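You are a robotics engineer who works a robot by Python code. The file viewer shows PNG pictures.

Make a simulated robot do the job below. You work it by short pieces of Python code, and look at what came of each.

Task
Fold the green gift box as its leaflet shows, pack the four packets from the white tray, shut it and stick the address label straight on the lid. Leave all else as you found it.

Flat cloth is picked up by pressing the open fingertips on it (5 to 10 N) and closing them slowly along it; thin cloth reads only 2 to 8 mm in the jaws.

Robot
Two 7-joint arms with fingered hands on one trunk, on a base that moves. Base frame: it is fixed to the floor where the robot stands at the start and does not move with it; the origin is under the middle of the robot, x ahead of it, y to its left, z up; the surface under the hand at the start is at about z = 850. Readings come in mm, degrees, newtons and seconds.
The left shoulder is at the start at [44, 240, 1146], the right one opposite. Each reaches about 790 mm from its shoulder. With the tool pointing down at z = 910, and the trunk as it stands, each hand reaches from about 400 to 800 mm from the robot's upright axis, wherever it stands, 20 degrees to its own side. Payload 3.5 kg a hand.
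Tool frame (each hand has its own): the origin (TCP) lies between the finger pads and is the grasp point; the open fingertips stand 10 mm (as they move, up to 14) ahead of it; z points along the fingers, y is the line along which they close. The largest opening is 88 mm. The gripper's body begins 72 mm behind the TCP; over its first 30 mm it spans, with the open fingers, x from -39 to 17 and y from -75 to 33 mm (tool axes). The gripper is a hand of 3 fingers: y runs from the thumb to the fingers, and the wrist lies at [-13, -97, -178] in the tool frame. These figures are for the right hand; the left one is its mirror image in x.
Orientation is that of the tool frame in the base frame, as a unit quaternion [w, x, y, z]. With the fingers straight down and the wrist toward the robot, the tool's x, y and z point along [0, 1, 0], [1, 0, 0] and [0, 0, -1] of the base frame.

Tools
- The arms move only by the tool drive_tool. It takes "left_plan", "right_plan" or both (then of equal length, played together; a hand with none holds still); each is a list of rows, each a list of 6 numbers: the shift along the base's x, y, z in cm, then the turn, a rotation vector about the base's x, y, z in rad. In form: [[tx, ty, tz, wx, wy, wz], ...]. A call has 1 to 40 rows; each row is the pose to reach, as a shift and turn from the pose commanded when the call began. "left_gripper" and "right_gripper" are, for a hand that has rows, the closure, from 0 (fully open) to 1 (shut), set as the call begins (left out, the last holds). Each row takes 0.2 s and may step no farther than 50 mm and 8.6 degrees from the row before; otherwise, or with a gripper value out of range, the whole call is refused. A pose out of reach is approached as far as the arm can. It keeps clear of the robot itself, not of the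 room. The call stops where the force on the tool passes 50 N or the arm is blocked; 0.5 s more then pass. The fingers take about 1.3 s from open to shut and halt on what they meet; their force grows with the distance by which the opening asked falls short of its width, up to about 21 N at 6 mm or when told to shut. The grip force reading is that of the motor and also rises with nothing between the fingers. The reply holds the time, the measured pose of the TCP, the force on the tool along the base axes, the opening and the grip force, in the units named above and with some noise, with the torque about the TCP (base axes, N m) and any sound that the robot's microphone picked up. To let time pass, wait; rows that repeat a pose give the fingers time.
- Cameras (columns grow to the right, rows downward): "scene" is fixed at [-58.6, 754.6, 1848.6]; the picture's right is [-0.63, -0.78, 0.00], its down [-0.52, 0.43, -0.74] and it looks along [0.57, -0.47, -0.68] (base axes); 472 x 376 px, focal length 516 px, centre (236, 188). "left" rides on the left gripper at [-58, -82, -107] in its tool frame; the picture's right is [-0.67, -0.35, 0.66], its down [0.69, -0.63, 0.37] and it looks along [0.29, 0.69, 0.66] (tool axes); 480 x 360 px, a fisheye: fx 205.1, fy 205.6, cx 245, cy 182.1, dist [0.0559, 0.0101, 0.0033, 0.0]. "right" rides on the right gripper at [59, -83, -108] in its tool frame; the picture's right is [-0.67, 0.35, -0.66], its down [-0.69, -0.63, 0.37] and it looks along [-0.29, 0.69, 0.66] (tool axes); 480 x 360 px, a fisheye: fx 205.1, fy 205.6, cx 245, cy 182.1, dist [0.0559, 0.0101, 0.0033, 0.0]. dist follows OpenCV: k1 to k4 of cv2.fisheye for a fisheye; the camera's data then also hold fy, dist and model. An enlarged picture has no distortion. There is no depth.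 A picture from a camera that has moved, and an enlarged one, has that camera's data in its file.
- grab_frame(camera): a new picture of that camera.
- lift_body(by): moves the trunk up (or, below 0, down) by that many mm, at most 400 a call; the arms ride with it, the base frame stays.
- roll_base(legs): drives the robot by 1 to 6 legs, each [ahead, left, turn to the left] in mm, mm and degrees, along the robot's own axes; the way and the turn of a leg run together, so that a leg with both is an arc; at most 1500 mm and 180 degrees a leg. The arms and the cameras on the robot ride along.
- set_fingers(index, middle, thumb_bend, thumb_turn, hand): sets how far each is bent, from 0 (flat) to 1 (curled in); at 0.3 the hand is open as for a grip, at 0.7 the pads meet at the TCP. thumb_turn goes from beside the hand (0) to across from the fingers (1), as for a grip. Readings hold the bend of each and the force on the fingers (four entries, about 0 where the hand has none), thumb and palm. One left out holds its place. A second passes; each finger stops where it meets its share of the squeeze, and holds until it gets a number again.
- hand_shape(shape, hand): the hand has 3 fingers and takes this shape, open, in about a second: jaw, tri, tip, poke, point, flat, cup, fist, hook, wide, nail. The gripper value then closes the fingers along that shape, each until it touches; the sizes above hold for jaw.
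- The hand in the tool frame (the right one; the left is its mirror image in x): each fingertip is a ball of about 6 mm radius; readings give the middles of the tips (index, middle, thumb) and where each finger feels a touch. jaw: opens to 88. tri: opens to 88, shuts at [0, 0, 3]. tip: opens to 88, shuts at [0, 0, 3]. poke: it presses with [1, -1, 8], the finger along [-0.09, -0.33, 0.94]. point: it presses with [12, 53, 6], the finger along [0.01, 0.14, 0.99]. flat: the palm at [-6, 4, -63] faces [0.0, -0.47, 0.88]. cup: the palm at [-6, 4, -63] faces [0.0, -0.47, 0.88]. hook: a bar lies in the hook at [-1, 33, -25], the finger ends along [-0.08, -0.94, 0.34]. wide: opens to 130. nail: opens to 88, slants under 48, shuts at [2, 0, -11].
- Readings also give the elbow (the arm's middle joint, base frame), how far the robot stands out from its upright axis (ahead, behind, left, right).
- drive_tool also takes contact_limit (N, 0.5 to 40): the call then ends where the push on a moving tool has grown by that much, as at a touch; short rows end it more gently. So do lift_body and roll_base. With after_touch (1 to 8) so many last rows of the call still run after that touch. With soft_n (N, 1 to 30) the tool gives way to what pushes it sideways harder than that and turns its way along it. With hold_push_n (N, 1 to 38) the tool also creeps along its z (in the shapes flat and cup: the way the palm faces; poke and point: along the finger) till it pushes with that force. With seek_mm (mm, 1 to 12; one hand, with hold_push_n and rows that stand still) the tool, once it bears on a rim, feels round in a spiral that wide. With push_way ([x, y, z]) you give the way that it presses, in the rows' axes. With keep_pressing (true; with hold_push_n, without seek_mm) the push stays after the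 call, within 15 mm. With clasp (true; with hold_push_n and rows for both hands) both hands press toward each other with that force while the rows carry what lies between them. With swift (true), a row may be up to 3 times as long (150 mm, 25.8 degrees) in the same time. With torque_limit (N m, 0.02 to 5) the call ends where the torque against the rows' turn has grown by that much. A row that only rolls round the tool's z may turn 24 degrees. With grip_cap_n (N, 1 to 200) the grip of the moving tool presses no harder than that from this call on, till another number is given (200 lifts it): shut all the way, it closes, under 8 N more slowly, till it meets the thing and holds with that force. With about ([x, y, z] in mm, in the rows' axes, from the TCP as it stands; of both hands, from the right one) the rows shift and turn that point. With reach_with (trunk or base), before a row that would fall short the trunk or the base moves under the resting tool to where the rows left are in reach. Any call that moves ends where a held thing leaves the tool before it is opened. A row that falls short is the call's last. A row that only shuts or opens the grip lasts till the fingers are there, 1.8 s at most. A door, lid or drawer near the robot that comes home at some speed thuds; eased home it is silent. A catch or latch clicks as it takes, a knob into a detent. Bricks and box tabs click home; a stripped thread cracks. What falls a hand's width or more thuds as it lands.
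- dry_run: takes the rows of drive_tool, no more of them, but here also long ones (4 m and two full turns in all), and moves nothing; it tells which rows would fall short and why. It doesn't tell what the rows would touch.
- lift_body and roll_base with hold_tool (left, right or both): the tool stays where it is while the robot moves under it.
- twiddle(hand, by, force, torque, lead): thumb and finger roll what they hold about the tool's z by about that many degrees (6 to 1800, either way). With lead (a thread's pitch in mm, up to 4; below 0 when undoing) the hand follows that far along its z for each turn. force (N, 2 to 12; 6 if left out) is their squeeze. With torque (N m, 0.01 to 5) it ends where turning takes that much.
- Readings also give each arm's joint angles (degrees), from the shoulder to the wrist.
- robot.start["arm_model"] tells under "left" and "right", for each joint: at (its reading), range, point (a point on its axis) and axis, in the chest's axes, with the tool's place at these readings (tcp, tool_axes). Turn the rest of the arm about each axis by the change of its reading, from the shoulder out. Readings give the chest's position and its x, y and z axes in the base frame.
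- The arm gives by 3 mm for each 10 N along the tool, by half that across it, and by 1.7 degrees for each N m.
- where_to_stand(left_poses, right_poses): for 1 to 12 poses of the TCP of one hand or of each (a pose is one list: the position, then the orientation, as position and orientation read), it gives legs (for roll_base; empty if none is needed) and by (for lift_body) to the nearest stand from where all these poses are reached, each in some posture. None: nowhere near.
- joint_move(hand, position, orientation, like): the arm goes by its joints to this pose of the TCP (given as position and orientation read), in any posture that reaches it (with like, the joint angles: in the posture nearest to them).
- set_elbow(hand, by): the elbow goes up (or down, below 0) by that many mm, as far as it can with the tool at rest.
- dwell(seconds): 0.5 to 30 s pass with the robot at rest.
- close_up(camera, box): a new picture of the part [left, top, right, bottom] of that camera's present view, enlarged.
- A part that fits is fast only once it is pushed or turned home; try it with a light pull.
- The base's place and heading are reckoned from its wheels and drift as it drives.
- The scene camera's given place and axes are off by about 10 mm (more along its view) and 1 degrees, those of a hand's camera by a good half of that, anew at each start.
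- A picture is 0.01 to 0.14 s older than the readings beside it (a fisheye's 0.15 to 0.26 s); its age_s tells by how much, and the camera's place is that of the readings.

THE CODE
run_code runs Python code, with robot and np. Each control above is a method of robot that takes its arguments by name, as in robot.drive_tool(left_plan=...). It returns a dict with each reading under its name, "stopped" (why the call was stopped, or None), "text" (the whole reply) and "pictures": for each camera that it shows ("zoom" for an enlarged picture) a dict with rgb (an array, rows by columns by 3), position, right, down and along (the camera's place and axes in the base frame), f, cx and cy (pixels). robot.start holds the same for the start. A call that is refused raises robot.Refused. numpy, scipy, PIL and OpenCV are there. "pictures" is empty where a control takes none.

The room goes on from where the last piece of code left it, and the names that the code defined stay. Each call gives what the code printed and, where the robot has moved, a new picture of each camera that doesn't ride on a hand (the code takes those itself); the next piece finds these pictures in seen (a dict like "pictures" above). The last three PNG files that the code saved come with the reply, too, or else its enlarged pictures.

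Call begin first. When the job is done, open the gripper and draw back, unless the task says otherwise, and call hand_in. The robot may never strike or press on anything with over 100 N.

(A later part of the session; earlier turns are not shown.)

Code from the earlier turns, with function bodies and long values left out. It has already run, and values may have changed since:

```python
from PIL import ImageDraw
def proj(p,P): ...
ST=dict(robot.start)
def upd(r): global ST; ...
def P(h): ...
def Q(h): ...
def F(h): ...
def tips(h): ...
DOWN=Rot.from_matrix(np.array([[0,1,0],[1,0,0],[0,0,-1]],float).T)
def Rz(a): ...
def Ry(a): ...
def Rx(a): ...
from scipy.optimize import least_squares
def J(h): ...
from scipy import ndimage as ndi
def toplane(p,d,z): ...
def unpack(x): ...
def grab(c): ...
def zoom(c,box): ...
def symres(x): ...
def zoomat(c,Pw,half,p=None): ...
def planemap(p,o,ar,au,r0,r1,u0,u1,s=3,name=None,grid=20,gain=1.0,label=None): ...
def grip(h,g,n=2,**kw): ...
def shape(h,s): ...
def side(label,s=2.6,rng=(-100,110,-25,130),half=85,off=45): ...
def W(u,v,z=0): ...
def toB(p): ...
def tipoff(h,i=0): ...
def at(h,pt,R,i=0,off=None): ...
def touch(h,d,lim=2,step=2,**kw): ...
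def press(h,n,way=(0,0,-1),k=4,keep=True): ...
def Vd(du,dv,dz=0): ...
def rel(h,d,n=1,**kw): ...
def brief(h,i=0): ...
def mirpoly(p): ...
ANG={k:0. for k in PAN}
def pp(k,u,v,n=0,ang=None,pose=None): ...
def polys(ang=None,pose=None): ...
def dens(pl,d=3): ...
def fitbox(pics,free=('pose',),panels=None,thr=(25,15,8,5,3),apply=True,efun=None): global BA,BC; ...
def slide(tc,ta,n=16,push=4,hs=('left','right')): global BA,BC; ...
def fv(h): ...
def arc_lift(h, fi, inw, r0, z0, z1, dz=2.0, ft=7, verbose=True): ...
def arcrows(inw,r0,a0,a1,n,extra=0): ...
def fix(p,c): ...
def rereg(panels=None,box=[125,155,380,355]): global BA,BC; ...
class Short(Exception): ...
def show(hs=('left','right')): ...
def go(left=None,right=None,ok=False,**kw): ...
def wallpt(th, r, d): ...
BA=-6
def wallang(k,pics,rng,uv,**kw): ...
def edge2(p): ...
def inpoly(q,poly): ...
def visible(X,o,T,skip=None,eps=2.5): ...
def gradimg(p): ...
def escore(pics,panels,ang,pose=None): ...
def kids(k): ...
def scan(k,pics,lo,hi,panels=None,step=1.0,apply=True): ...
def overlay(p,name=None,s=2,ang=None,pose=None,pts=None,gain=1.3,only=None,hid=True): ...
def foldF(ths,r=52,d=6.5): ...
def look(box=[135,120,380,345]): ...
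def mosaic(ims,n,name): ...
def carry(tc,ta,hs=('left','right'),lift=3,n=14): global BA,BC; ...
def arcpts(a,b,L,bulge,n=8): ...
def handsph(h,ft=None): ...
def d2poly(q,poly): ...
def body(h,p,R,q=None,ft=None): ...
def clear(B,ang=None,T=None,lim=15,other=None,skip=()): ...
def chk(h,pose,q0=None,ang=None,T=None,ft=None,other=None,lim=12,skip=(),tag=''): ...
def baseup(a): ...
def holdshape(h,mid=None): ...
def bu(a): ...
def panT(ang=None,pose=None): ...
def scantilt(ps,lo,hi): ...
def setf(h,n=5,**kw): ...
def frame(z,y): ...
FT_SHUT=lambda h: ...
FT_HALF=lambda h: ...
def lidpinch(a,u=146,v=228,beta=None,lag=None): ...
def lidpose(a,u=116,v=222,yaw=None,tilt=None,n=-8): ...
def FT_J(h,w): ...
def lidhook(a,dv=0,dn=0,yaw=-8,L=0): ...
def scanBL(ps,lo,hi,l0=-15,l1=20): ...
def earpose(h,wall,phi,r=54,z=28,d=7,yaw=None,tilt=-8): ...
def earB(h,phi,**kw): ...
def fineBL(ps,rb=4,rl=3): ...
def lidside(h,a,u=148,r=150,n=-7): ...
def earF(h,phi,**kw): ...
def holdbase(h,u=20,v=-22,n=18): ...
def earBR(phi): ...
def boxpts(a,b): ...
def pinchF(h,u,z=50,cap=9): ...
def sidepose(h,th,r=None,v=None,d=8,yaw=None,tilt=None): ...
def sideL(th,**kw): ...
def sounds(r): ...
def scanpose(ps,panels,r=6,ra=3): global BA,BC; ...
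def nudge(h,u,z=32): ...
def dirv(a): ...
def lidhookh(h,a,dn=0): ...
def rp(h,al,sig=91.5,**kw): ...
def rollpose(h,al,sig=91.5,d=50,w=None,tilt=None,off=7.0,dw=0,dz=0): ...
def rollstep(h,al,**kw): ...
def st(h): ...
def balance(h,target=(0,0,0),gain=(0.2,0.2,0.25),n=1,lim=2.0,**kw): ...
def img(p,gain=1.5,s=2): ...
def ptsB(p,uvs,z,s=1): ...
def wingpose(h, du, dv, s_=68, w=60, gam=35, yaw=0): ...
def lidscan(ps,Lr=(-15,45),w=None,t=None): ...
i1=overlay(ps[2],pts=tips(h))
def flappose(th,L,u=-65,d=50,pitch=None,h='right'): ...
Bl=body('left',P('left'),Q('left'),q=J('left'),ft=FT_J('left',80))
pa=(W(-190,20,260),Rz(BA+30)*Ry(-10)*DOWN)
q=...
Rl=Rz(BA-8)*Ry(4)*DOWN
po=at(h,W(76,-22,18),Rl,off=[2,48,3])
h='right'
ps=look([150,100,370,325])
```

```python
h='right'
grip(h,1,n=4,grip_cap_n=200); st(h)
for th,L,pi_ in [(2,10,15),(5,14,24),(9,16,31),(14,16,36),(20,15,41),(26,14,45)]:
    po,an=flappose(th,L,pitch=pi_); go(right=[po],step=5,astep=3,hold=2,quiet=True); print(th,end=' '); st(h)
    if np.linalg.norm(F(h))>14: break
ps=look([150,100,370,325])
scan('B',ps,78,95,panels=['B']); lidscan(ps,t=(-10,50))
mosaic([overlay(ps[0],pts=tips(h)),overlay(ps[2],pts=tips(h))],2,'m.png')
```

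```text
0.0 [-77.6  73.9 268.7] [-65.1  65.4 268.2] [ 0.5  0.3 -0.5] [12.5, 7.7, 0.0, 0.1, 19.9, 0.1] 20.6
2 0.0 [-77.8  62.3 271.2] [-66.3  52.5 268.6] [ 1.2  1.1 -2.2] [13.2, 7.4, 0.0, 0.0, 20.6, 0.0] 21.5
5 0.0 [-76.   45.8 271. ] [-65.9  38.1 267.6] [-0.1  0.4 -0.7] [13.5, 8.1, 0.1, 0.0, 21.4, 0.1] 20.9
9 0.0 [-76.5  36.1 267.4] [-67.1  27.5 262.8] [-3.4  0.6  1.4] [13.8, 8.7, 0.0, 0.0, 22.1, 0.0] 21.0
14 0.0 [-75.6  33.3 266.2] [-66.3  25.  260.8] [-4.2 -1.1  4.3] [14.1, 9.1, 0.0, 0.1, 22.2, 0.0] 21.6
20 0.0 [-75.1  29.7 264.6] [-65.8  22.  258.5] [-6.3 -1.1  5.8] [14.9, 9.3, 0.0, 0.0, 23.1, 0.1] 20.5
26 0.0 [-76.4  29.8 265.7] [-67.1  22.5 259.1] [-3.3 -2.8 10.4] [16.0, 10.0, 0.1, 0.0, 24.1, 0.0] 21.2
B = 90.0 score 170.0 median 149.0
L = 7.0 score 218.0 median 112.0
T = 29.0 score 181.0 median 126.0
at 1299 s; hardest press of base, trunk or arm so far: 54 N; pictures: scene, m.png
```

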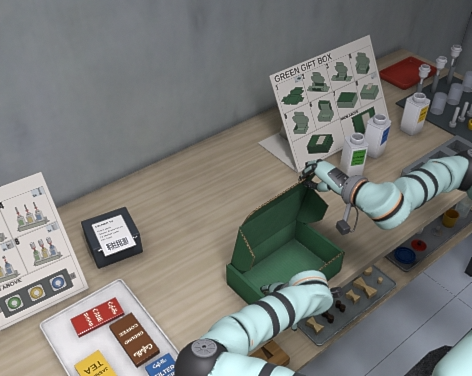

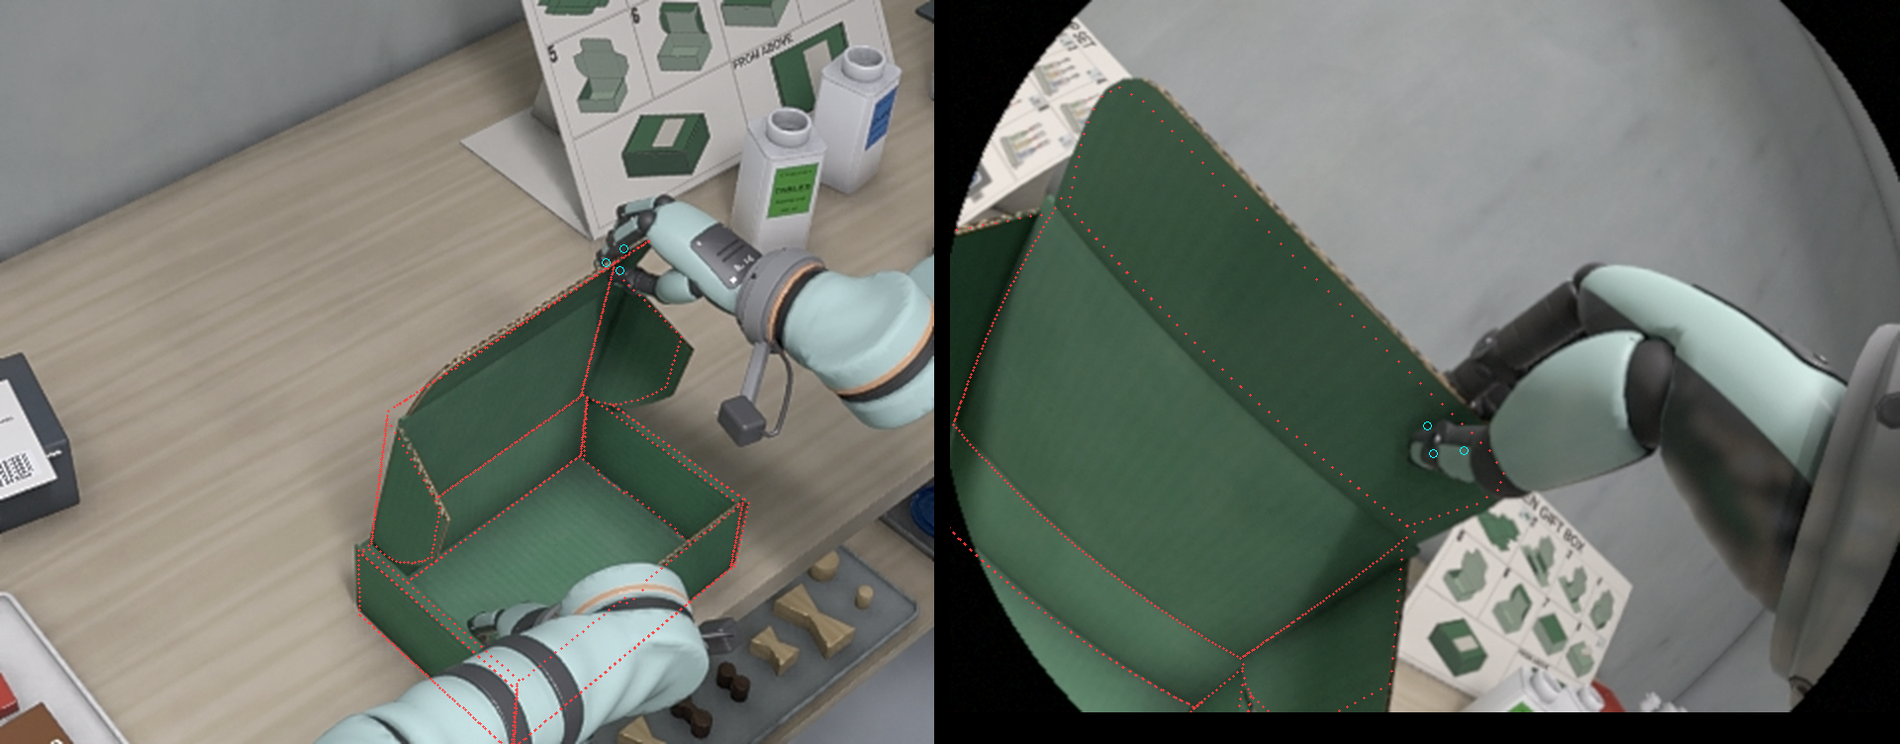

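```python
def fitlid(ps,keys=('B','L','T'),rng=(6,12,15),panels=('B','L','T','wl','wr'),it=3):
    import itertools
    best=np.array([ANG[k] for k in keys],float); rng=np.array(rng,float)
    sc=lambda x:escore(ps,list(panels),{**ANG,**dict(zip(keys,x))})
    for k in range(it):
        g=[np.linspace(-1,1,7 if k==0 else 5)*r_ for r_ in rng]
        c=[best+np.array(d) for d in itertools.product(*g)]; s=[sc(x) for x in c]; best=c[int(np.argmax(s))]; rng=rng/3
    ANG.update(zip(keys,map(float,best.round(1)))); print(dict(zip(keys,best.round(1))),round(max(s)))
import time; t0=time.time()
ANG.update(B=86,L=15,T=20)
fitlid(ps); print(time.time()-t0)
mosaic([overlay(ps[0],pts=tips(h)),overlay(ps[2],pts=tips(h)),overlay(ps[1])],2,'m.png')
```

```text
{'B': np.float64(89.3), 'L': np.float64(12.3), 'T': np.float64(13.3)} 873
7.347585439682007
at 1299 s; hardest press of base, trunk or arm so far: 54 N; pictures: m.png
```

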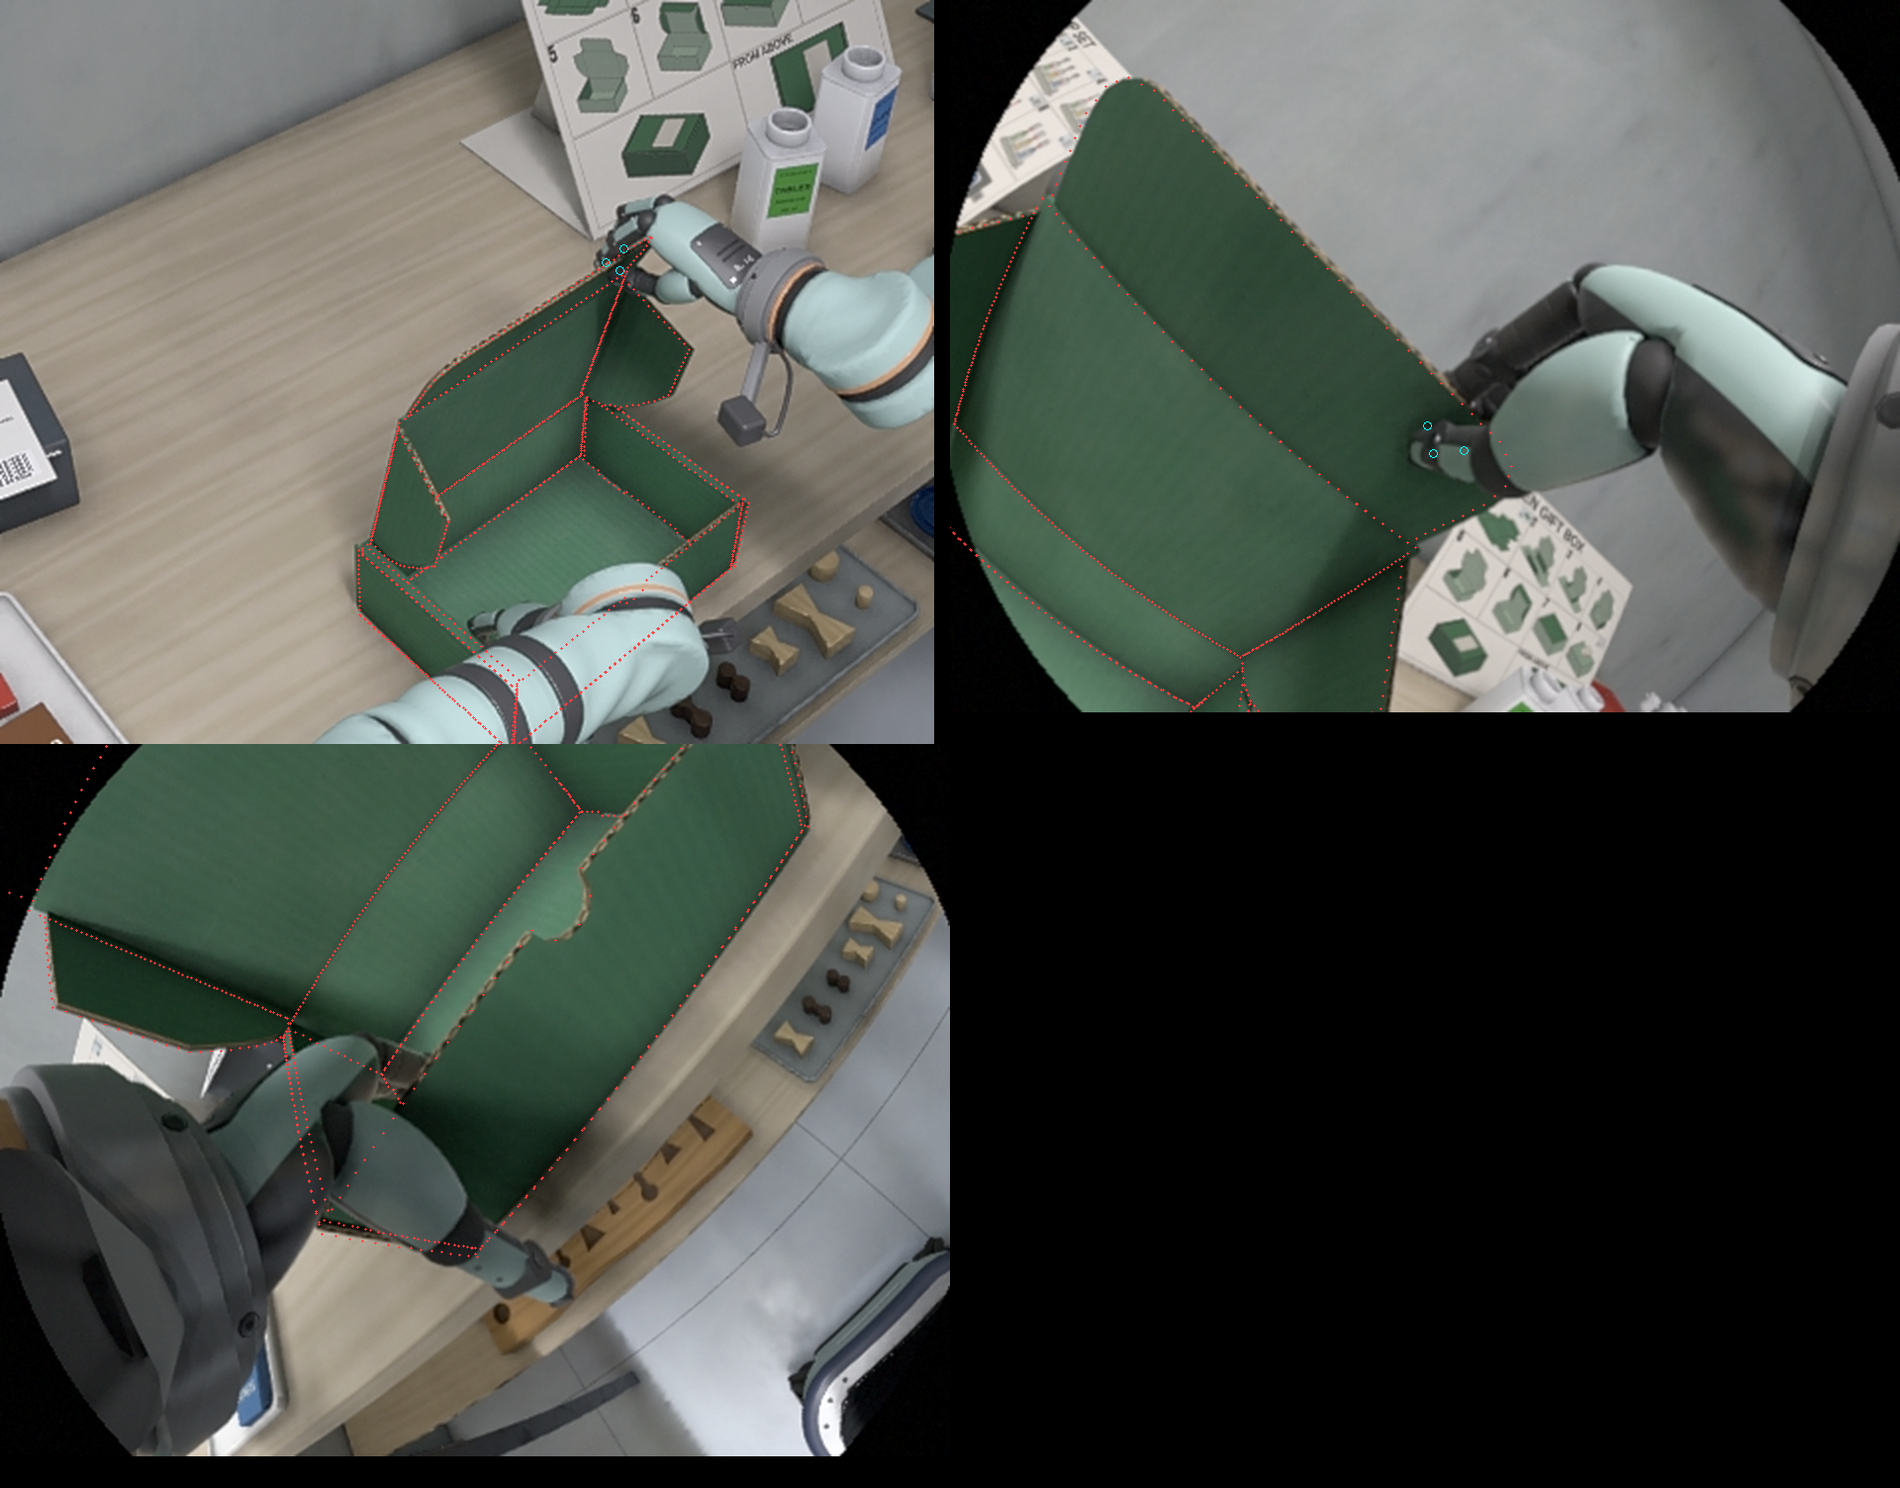

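```python
h='right'
ANG['B']=89
for th,L,pi_ in [(30,14,50),(35,13,54),(41,12,58),(48,10,62),(56,8,66)]:
    po,an=flappose(th,L,pitch=pi_,d=49); go(right=[po],step=3,astep=2,hold=3,quiet=True); print(th,end=' '); st(h)
    if np.linalg.norm(F(h))>17: break
ps=look([150,100,370,325])
ANG.update(L=L,T=th); fitlid(ps,rng=(5,10,18))
mosaic([overlay(ps[0],pts=tips(h)),overlay(ps[2],pts=tips(h))],2,'m.png')
```

```text
30 0.0 [-75.7  11.9 257.3] [-64.4   4.8 251.2] [-2.6 -3.3 13.6] [16.4, 12.0, 0.0, 0.1, 24.5, 0.0] 21.2
35 0.0 [-73.8  12.7 256.1] [-64.2   5.5 247.9] [-1.6 -5.7 13.9] [17.0, 11.0, 0.0, 0.0, 22.3, 0.1] 20.9
41 0.0 [-77.1  13.  251.5] [-66.1   6.9 242.8] [ 0.3 -2.9 10.2] [15.3, 9.8, 0.1, 0.0, 18.9, 0.1] 21.1
48 0.0 [-74.3  17.9 247.6] [-64.7  12.  238.3] [-3.  -1.2  7.4] [17.0, 5.8, 0.1, 0.0, 17.4, 0.1] 20.9
56 0.0 [-73.6  17.5 245.7] [-65.6  12.2 236.8] [-3.5 -1.7  5.7] [15.6, 7.4, 0.1, 0.0, 18.1, 0.1] 21.5
{'B': np.float64(89.3), 'L': np.float64(7.4), 'T': np.float64(54.0)} 893
at 1308 s; hardest press of base, trunk or arm so far: 54 N; pictures: scene, m.png
```

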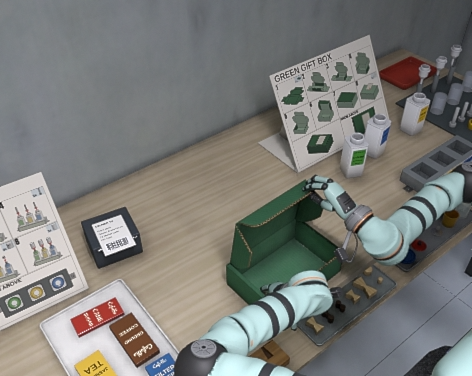

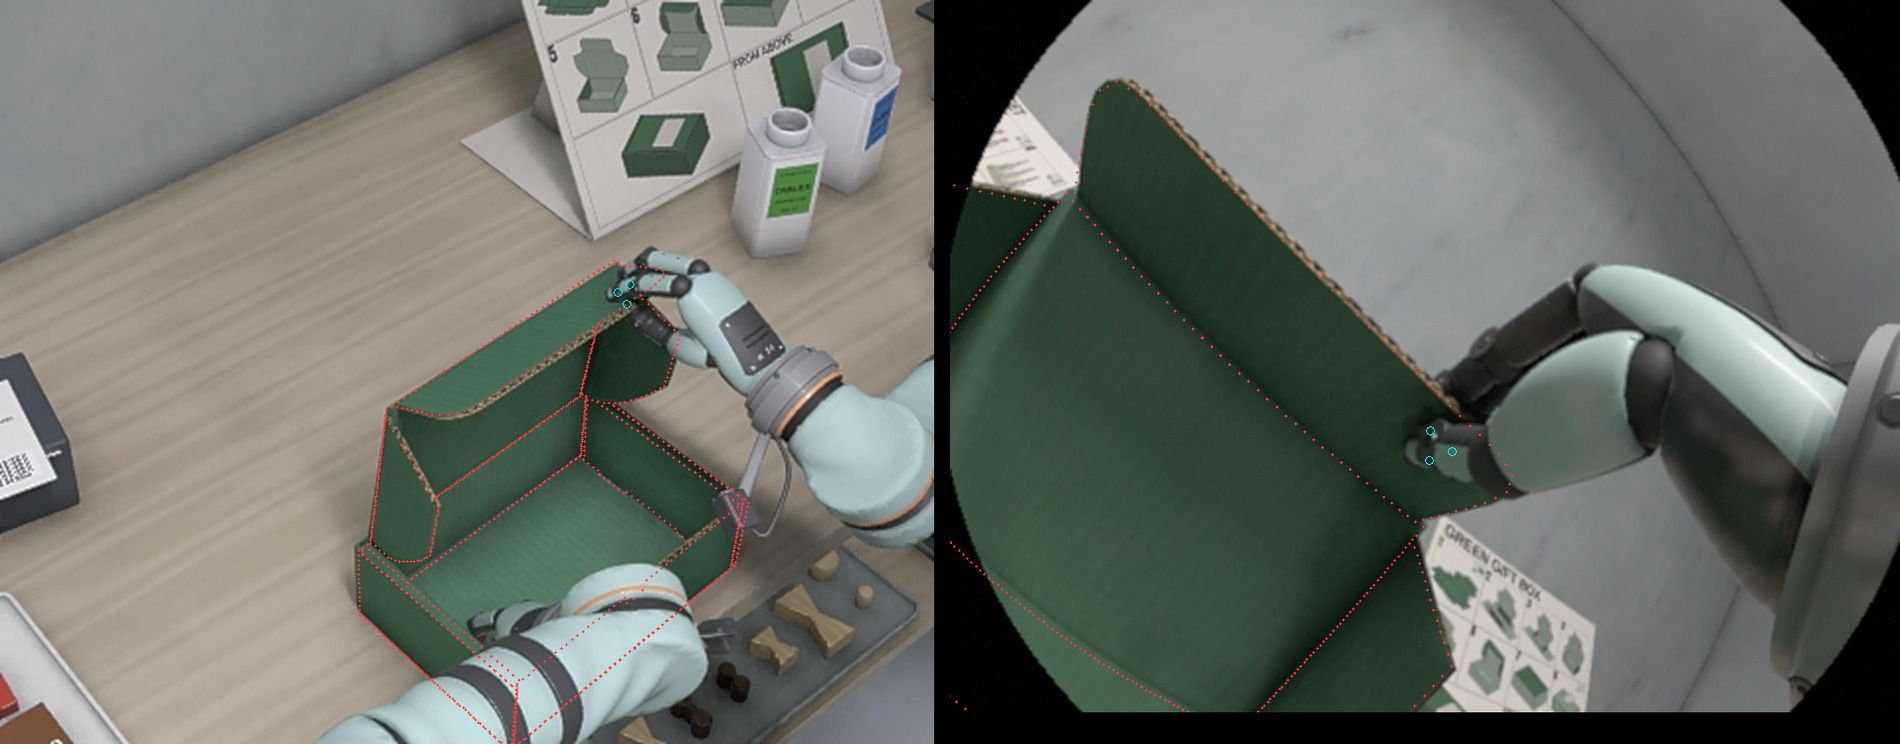

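```python
h='right'
for th,L,pi_ in [(65,6,70),(75,5,74),(85,4,78),(93,3,81)]:
    po,an=flappose(th,L,pitch=pi_,d=49); go(right=[po],step=3,astep=2,hold=1,quiet=True); print(th,end=' '); st(h)
    if np.linalg.norm(F(h))>17: break
ps=look([150,100,370,325])
upd(robot.dwell(seconds=6)); print(ST['right_mean force'])
# let the flap come back with the hand before opening
for th,L,pi_ in [(80,3,76),(68,3,70)]:
    po,an=flappose(th,L,pitch=pi_,d=49); go(right=[po],step=4,astep=2,quiet=True); print(th,end=' '); st(h)
grip(h,0.55,n=3); st(h)
go(right=[(P(h)-Q(h).apply([0,0,70]),None)],step=12)
ps2=look([150,100,370,325])
ANG.update(L=3,T=93); fitlid(ps,rng=(4,8,12)); i1=overlay(ps[0])
ANG.update(L=3,T=65); fitlid(ps2,rng=(4,8,15))
mosaic([i1,overlay(ps2[0]),overlay(ps2[2])],2,'m.png')
```

```text
65 0.0 [-72.   18.8 239.9] [-64.   14.3 230.6] [-4.2 -0.8  5.9] [15.8, 7.6, 0.0, 0.1, 17.8, 0.0] 21.0
75 0.0 [-74.5  18.6 234.4] [-64.9  15.4 225.1] [-2.9 -1.2  6.5] [15.6, 8.3, 0.0, 0.1, 18.7, 0.0] 20.4
85 0.0 [-74.4  20.3 225.6] [-62.8  18.6 215.7] [-4.5 -0.8  6.1] [15.4, 10.3, 0.0, 0.0, 19.2, 0.0] 21.0
93 0.0 [-71.4  21.6 222.2] [-63.   20.6 210.9] [-3.7 -1.5  6.8] [17.4, 9.0, 0.0, 0.0, 18.6, 0.0] 21.2
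[-0.89, -4.81, 6.3]
80 0.0 [-73.   22.8 229.5] [-64.7  22.3 218.8] [-3.4  0.3  0.6] [14.3, 5.8, 0.1, 0.1, 18.7, 0.0] 21.7
68 0.0 [-72.5  28.7 238.1] [-62.1  26.2 229.1] [-3.1  0.9 -0.7] [13.4, 5.6, 0.1, 0.0, 19.1, 0.1] 21.0
38.5 [-70.8  35.6 260.4] [-63.3  16.9 211.8] [-0.1  0.4 -0.4] [0.1, 0.1, 0.1, 0.1, 0.1, 0.0] 0.1
right p [ 432.4  111.6 1113.7] tip [-58.1 -30.6 282.6] F [0.8 1.2 0.1] w 38.5 ff [0.0, 0.0, 0.0, 0.1, 0.0, 0.0] j [73, 44, -69, 136, 11, -124, 124] elb [275, -192, 1068]
{'B': np.float64(88.4), 'L': np.float64(3.9), 'T': np.float64(93.0)} 826
{'B': np.float64(88.4), 'L': np.float64(1.7), 'T': np.float64(69.2)} 914
at 1325 s; hardest press of base, trunk or arm so far: 54 N; pictures: scene, m.png
```

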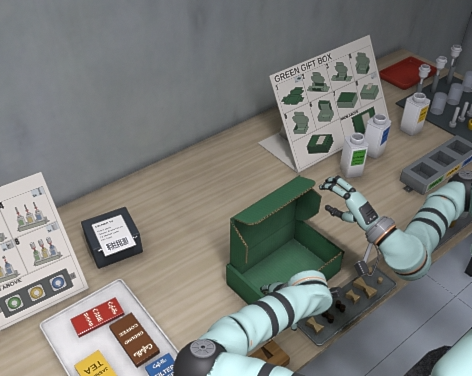

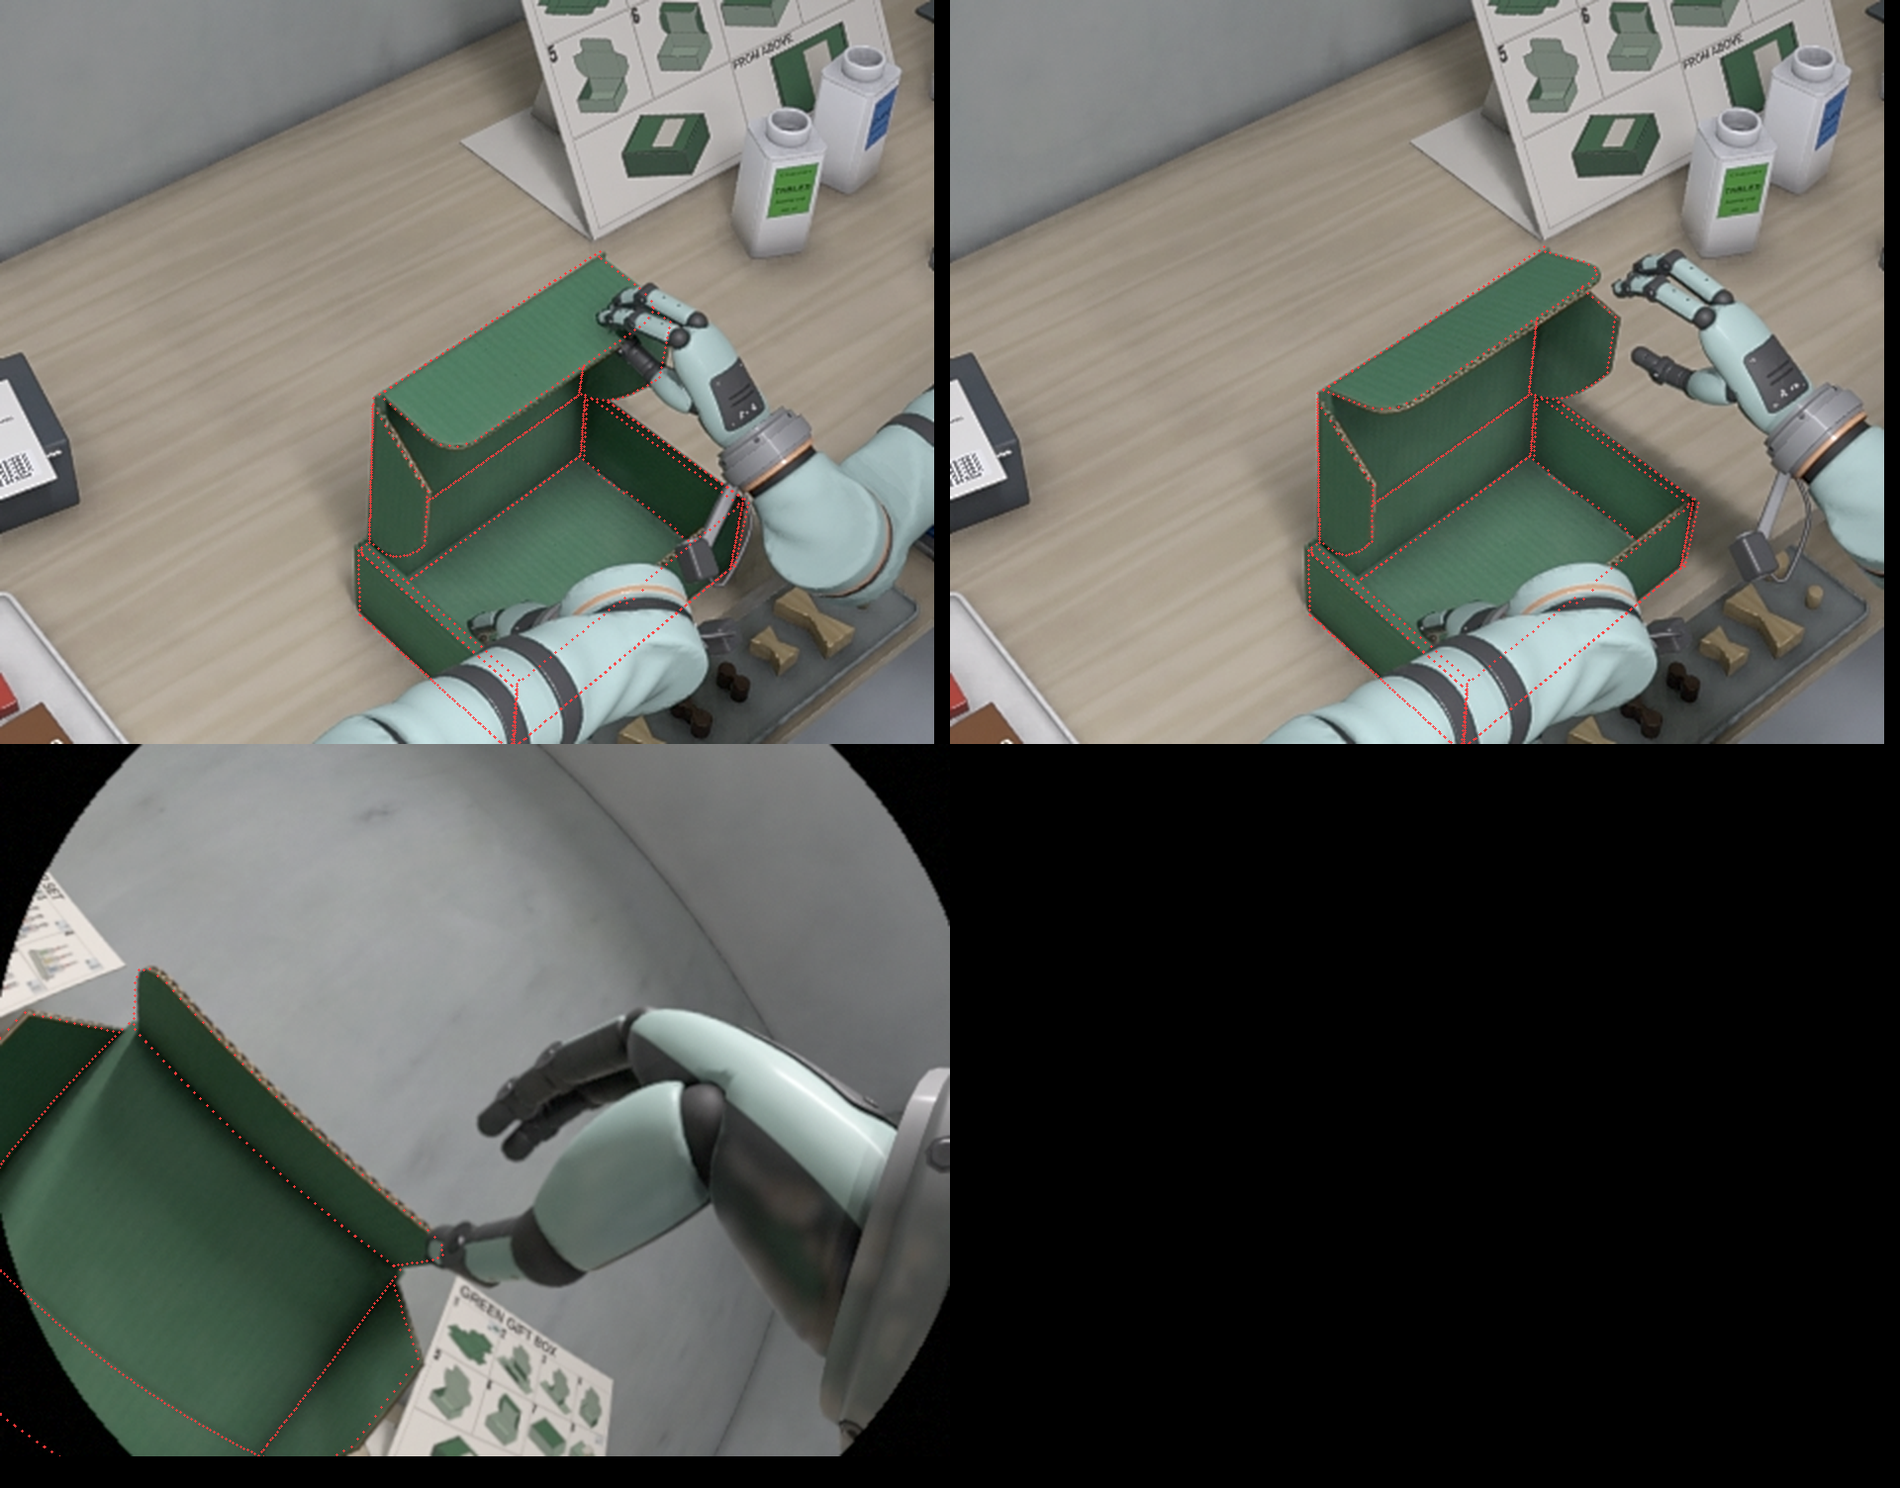

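```python
h='right'
pk=(W(-230,-40,190),Rz(BA+55)*DOWN)
q,B=chk(h,pk)
go(right=[(P(h)+Vd(-80,0,-10),None),pk],right_gripper=0.3)
h='left'
rel(h,(0,0,120),7)
pl=[(W(190,-50,170),Rz(BA-20)*DOWN),(np.array([470,500,1030.]),Rz(-10)*DOWN)]
q=J(h)
for po in pl: q,B=chk(h,po,q)
go(left=pl)
pA=grab('left'); sA=zoom('scene',[20,255,200,376])
mosaic([img(pA,1.2),img(sA,1.1)],2,'m.png')
```

```text
right [97, 84, -80, 105, 133, -60, -4] e0 elb [168, -313, 1229] 
right p [ 441.   -55.5 1045. ] tip [-196.9  -23.9  188.4] F [ 0.3  0.2 -0.2] w 62.1 ff [0.0, 0.0, 0.0, 0.0, 0.0, 0.0] j [87, 83, -68, 106, 131, -66, 0] elb [168, -316, 1209]
 left [88, 83, -69, 127, 93, -74, 76] e0 elb [176, 651, 1212] 
 left [82, 93, -68, 109, 101, -64, 50] e0 elb [129, 675, 1215] 
left p [ 470.7  498.9 1030.2] tip [307.5  58.6 174.5] F [-0.1  0.9  0.4] w 79.0 ff [0.0, 0.1, 0.0, 0.0, 0.0, 0.0] j [82, 93, -67, 110, 101, -65, 51] elb [128, 679, 1213]
at 1333 s; hardest press of base, trunk or arm so far: 54 N; pictures: scene, m.png
```

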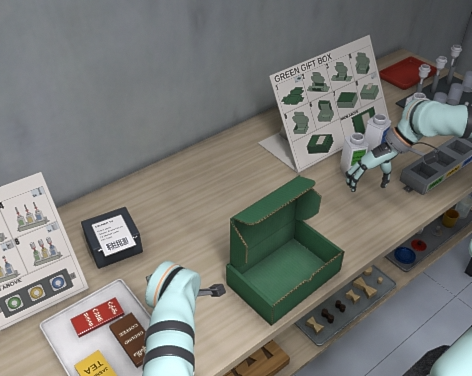

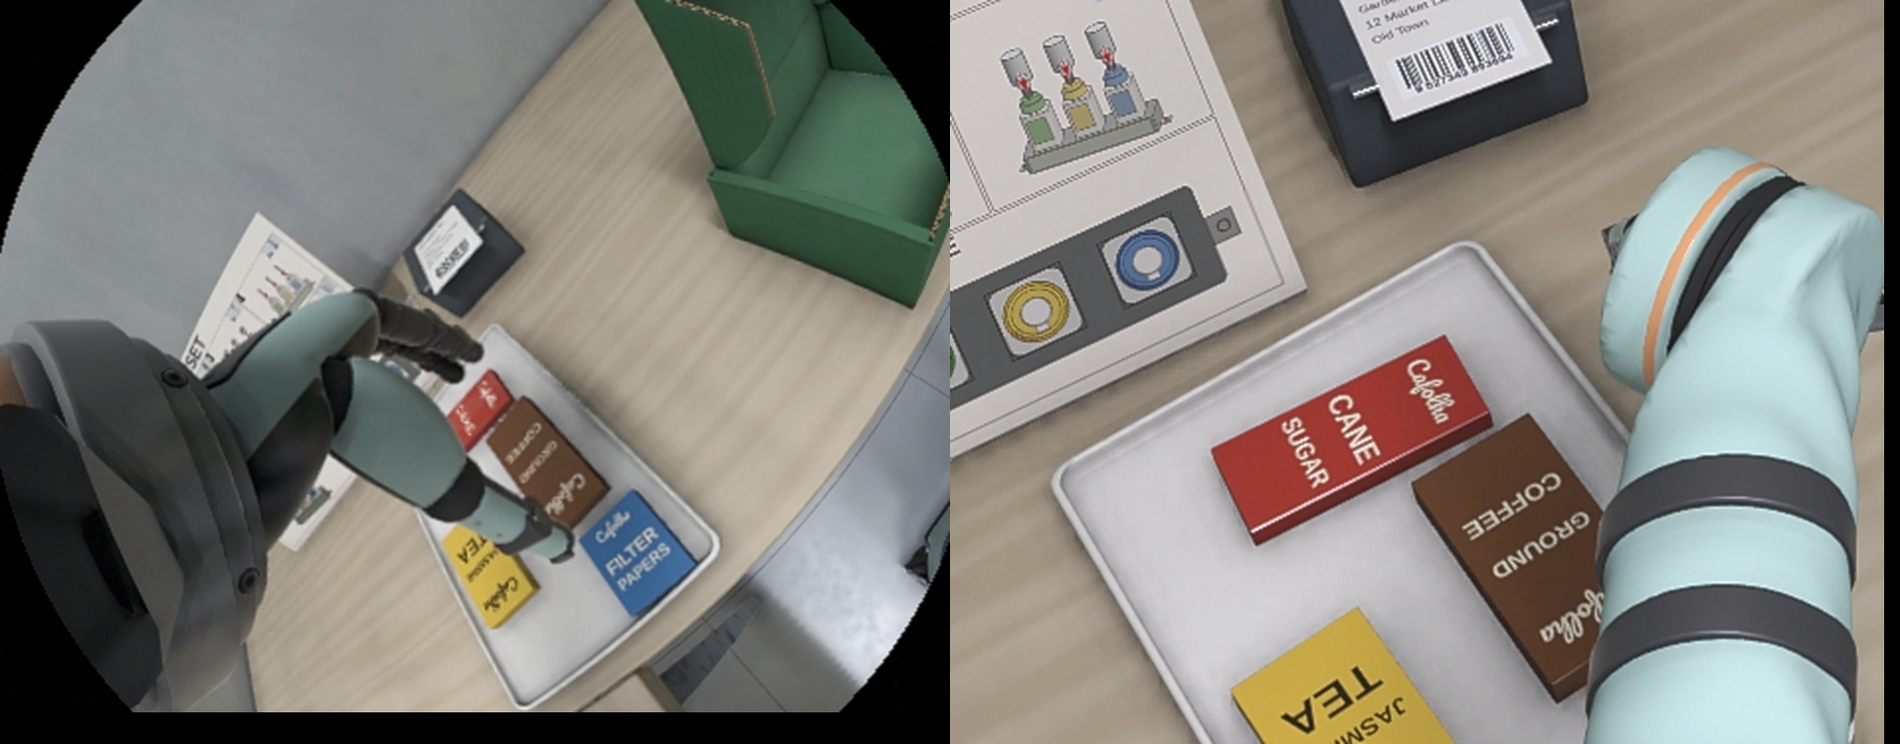

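```python
h='left'
q=J(h)
v1=(np.array([480,660,1030.]),Rz(-25)*DOWN); v2=(np.array([590,700,1010.]),Rz(-70)*DOWN)
for po in (v1,v2): q,B=chk(h,po,q,lim=40)
go(left=[v1]); upd(robot.dwell(seconds=0.5)); pB=grab('left'); zB=zoomat('left',[560,580,870],85,p=pB)
sB=zoom('scene',[20,255,200,376])
mosaic([img(pB,1.2),img(zB,1.2),img(sB,1.1)],2,'m.png')
```

```text
left [73, 96, -65, 77, 138, -66, -12] e0 elb [111, 686, 1205] 
 left [89, 56, -67, 5, 161, -123, -56] e90 elb [273, 563, 1167] 
left p [ 478.5  660.4 1028.6] tip [457.   67.8 172.9] F [ 0.2  0.3 -0.2] w 79.0 ff [0.0, 0.0, 0.0, 0.1, 0.0, 0.0] j [71, 96, -63, 78, 137, -65, -12] elb [108, 688, 1206]
at 1336 s; hardest press of base, trunk or arm so far: 54 N; pictures: scene, m.png
```

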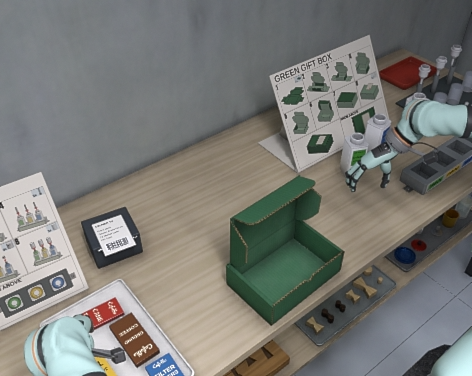

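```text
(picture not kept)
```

```python
import cv2
G={'red':[668,582,865],'brown':[565,547,865],'blue':[450,547,865],'yellow':[541,650,865]}
V={k:[zoomat('left',g,48,p=pB)] for k,g in G.items()}
V['red'].append(sA); V['brown'].append(sB)
zl1=zoomat('left',[810,445,920],35,p=pB)
v2=(np.array([560,640,990.]),Rz(-5)*Ry(12)*DOWN); chk('left',v2,lim=40)
go(left=[v2]); upd(robot.dwell(seconds=0.5)); pC=grab('left')
for k,g in G.items(): V[k].append(zoomat('left',g,62,p=pC))
mosaic([img(pC,1.2,1)]+[img(v[-1],1.2,1) for v in V.values()]+[img(v[0],1.2,1) for v in V.values()],3,'m.png')
```

```text
left [83, 72, -71, 53, 120, -77, 16] e0 elb [218, 627, 1179] 
left p [559.6 640.  990.9] tip [449.2 152.9 124.7] F [0.3 0.2 0. ] w 79.0 ff [0.1, 0.0, 0.1, 0.0, 0.1, 0.0] j [84, 72, -71, 53, 121, -78, 17] elb [217, 624, 1182]
at 1338 s; hardest press of base, trunk or arm so far: 54 N; pictures: scene, m.png
```

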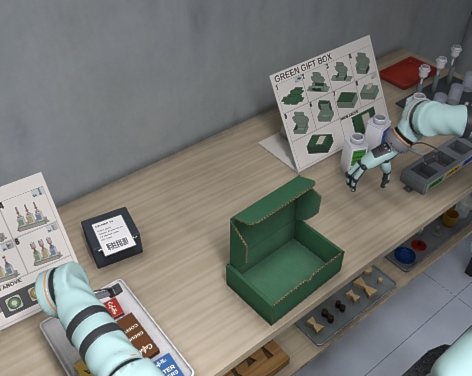

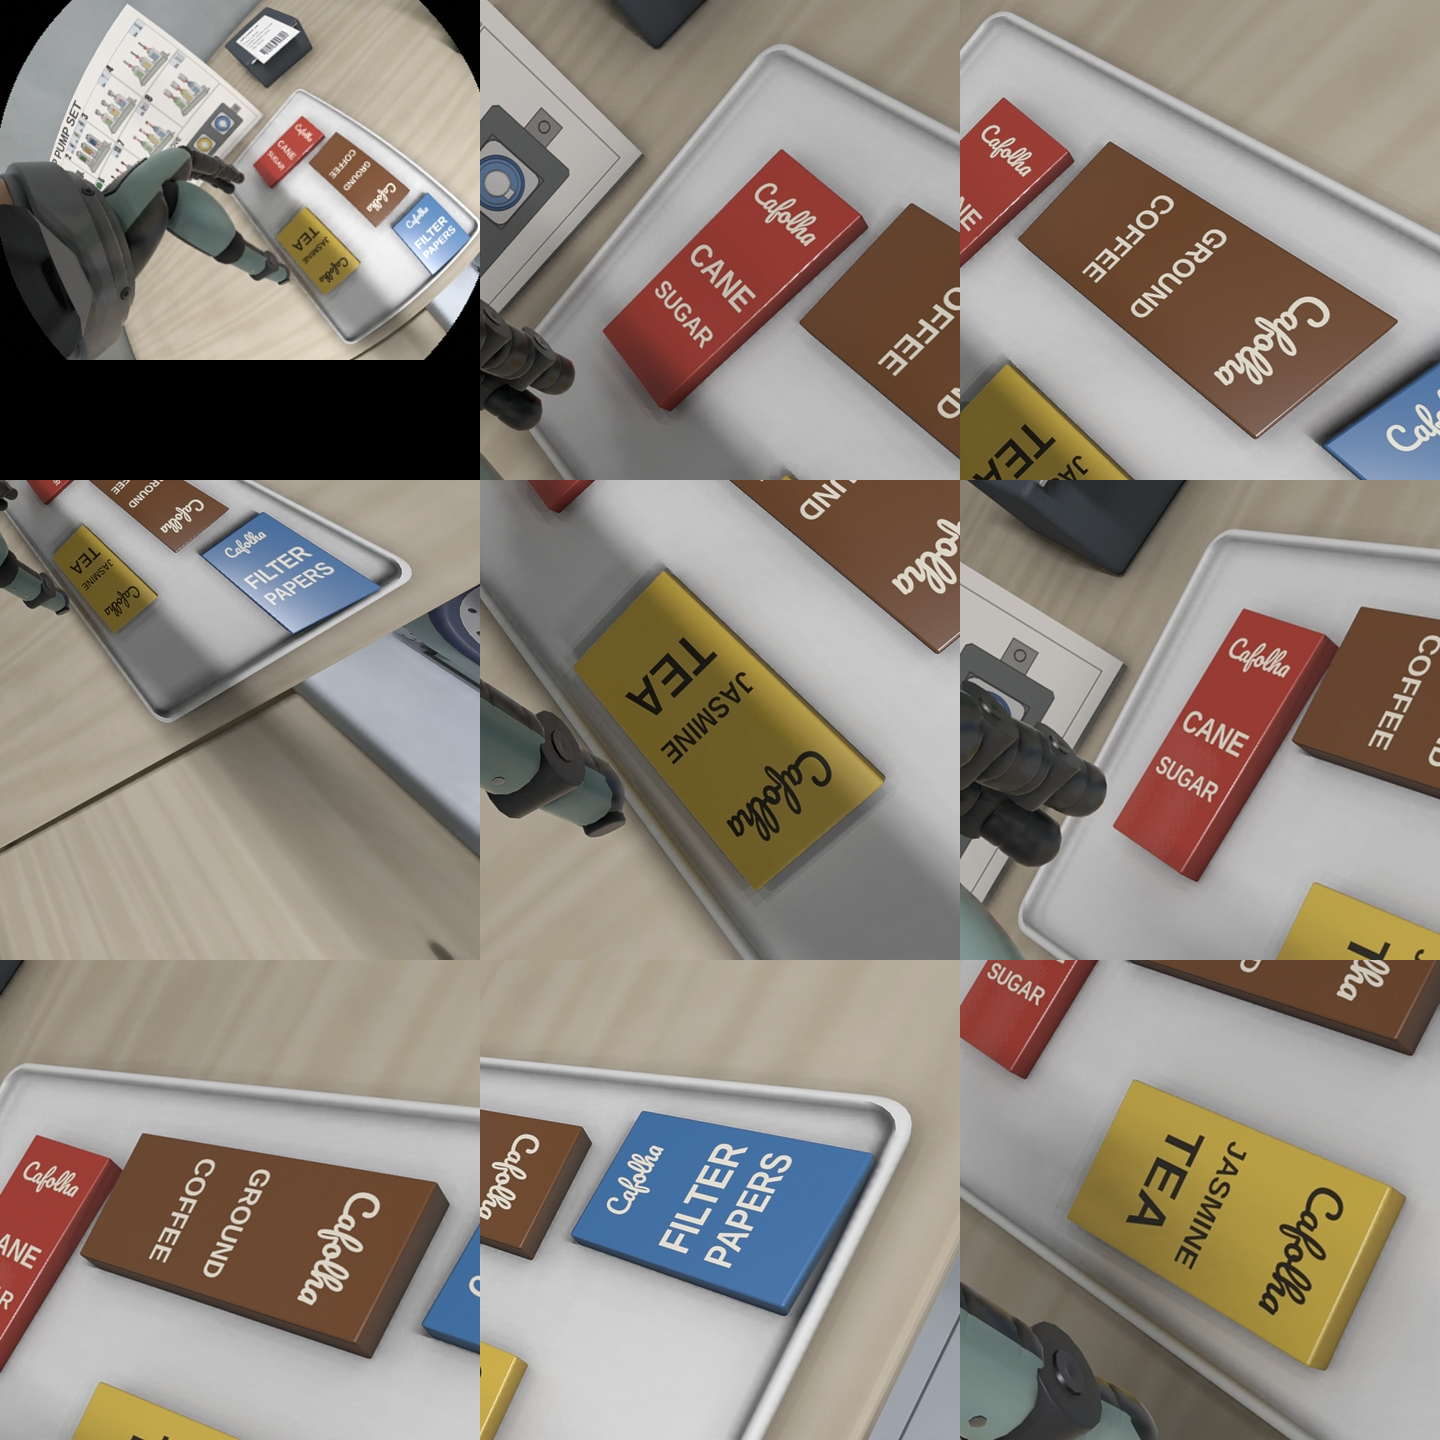

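```python
def cmask(p,k,seed=None):
    hsv=cv2.cvtColor(p['rgb'],cv2.COLOR_RGB2HSV).astype(int); H_,S_,V_=hsv[...,0],hsv[...,1],hsv[...,2]
    m={'red':((H_<=6)|(H_>=174))&(S_>130),'brown':(H_>=7)&(H_<=17)&(S_>95)&(V_<140),'blue':(H_>=98)&(H_<=118)&(S_>70)&(V_>60),'yellow':(H_>=19)&(H_<=32)&(S_>120)}[k]
    m=ndi.binary_opening(m,iterations=1); lab,n=ndi.label(m); 
    if n==0: return m
    i=np.argmax(ndi.sum(m,lab,range(1,n+1)))+1; return ndi.binary_fill_holes(lab==i)
def corners(x,z0):
    cx,cy,a,l,w,hh=x[:6]; c=np.array([[i*l/2,j*w/2,k*hh] for i in(-1,1) for j in(-1,1) for k in(0,1)])
    return Rz(a).apply(c)+[cx,cy,z0]
DIRS=np.array([[np.cos(t),np.sin(t)] for t in np.linspace(0,2*np.pi,72,endpoint=False)])
def fitpk(k,views,x0,z0=854,fix=None):
    S=[]
    for p in views:
        m=cmask(p,k); yx=np.argwhere(m)[:,::-1]; S.append((yx@DIRS.T).max(0)+0.5)
    def res(x):
        out=[]
        for p,s in zip(views,S):
            C=corners(x,x[6]); sc=np.linalg.norm(C.mean(0)-p['position'])/p['f']
            out.append(((proj(p,C)@DIRS.T).max(0)-s)*sc)
        out.append([(x[6]-z0)*2])
        if fix is not None: out.append((x[3:6]-np.array(fix))*10)
        return np.concatenate(out)
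    s=least_squares(res,np.r_[x0,z0],loss='soft_l1',f_scale=0.7); print(k,s.x.round(1),'med',np.median(abs(s.fun)).round(2)); return s.x
PK={}
for k,x0 in {'red':[668,582,90,105,45,18],'brown':[565,547,0,120,57,18],'blue':[450,547,0,78,62,18],'yellow':[541,650,0,100,58,18]}.items():
    PK[k]=fitpk(k,V[k],x0)
def drawpk(p,ks=None,s=1.5):
    im=img(p,1.2,s); d=ImageDraw.Draw(im)
    for k in ks or PK:
        C=(proj(p,corners(PK[k],PK[k][6]))+.5)*s
        for i in range(8):
            for b in(1,2,4):
                if i<i^b: d.line([tuple(C[i]),tuple(C[i^b])],fill=(0,255,0))
    return im
mosaic([drawpk(zB),drawpk(sA),drawpk(V['blue'][0]),drawpk(V['brown'][-1])],2,'m.png')
```

```text
red [656.9 582.9  83.6 108.2  49.4   9.8 855.3] med 0.53
brown [553.8 550.   -1.6 118.1  56.7   7.3 862.9] med 0.5
blue [444.6 540.9  -4.3  69.5  56.4  10.4 853.9] med 0.34
yellow [528.1 651.1   0.3  99.   56.9  12.6 854.1] med 0.11
at 1338 s; hardest press of base, trunk or arm so far: 54 N; pictures: m.png
```

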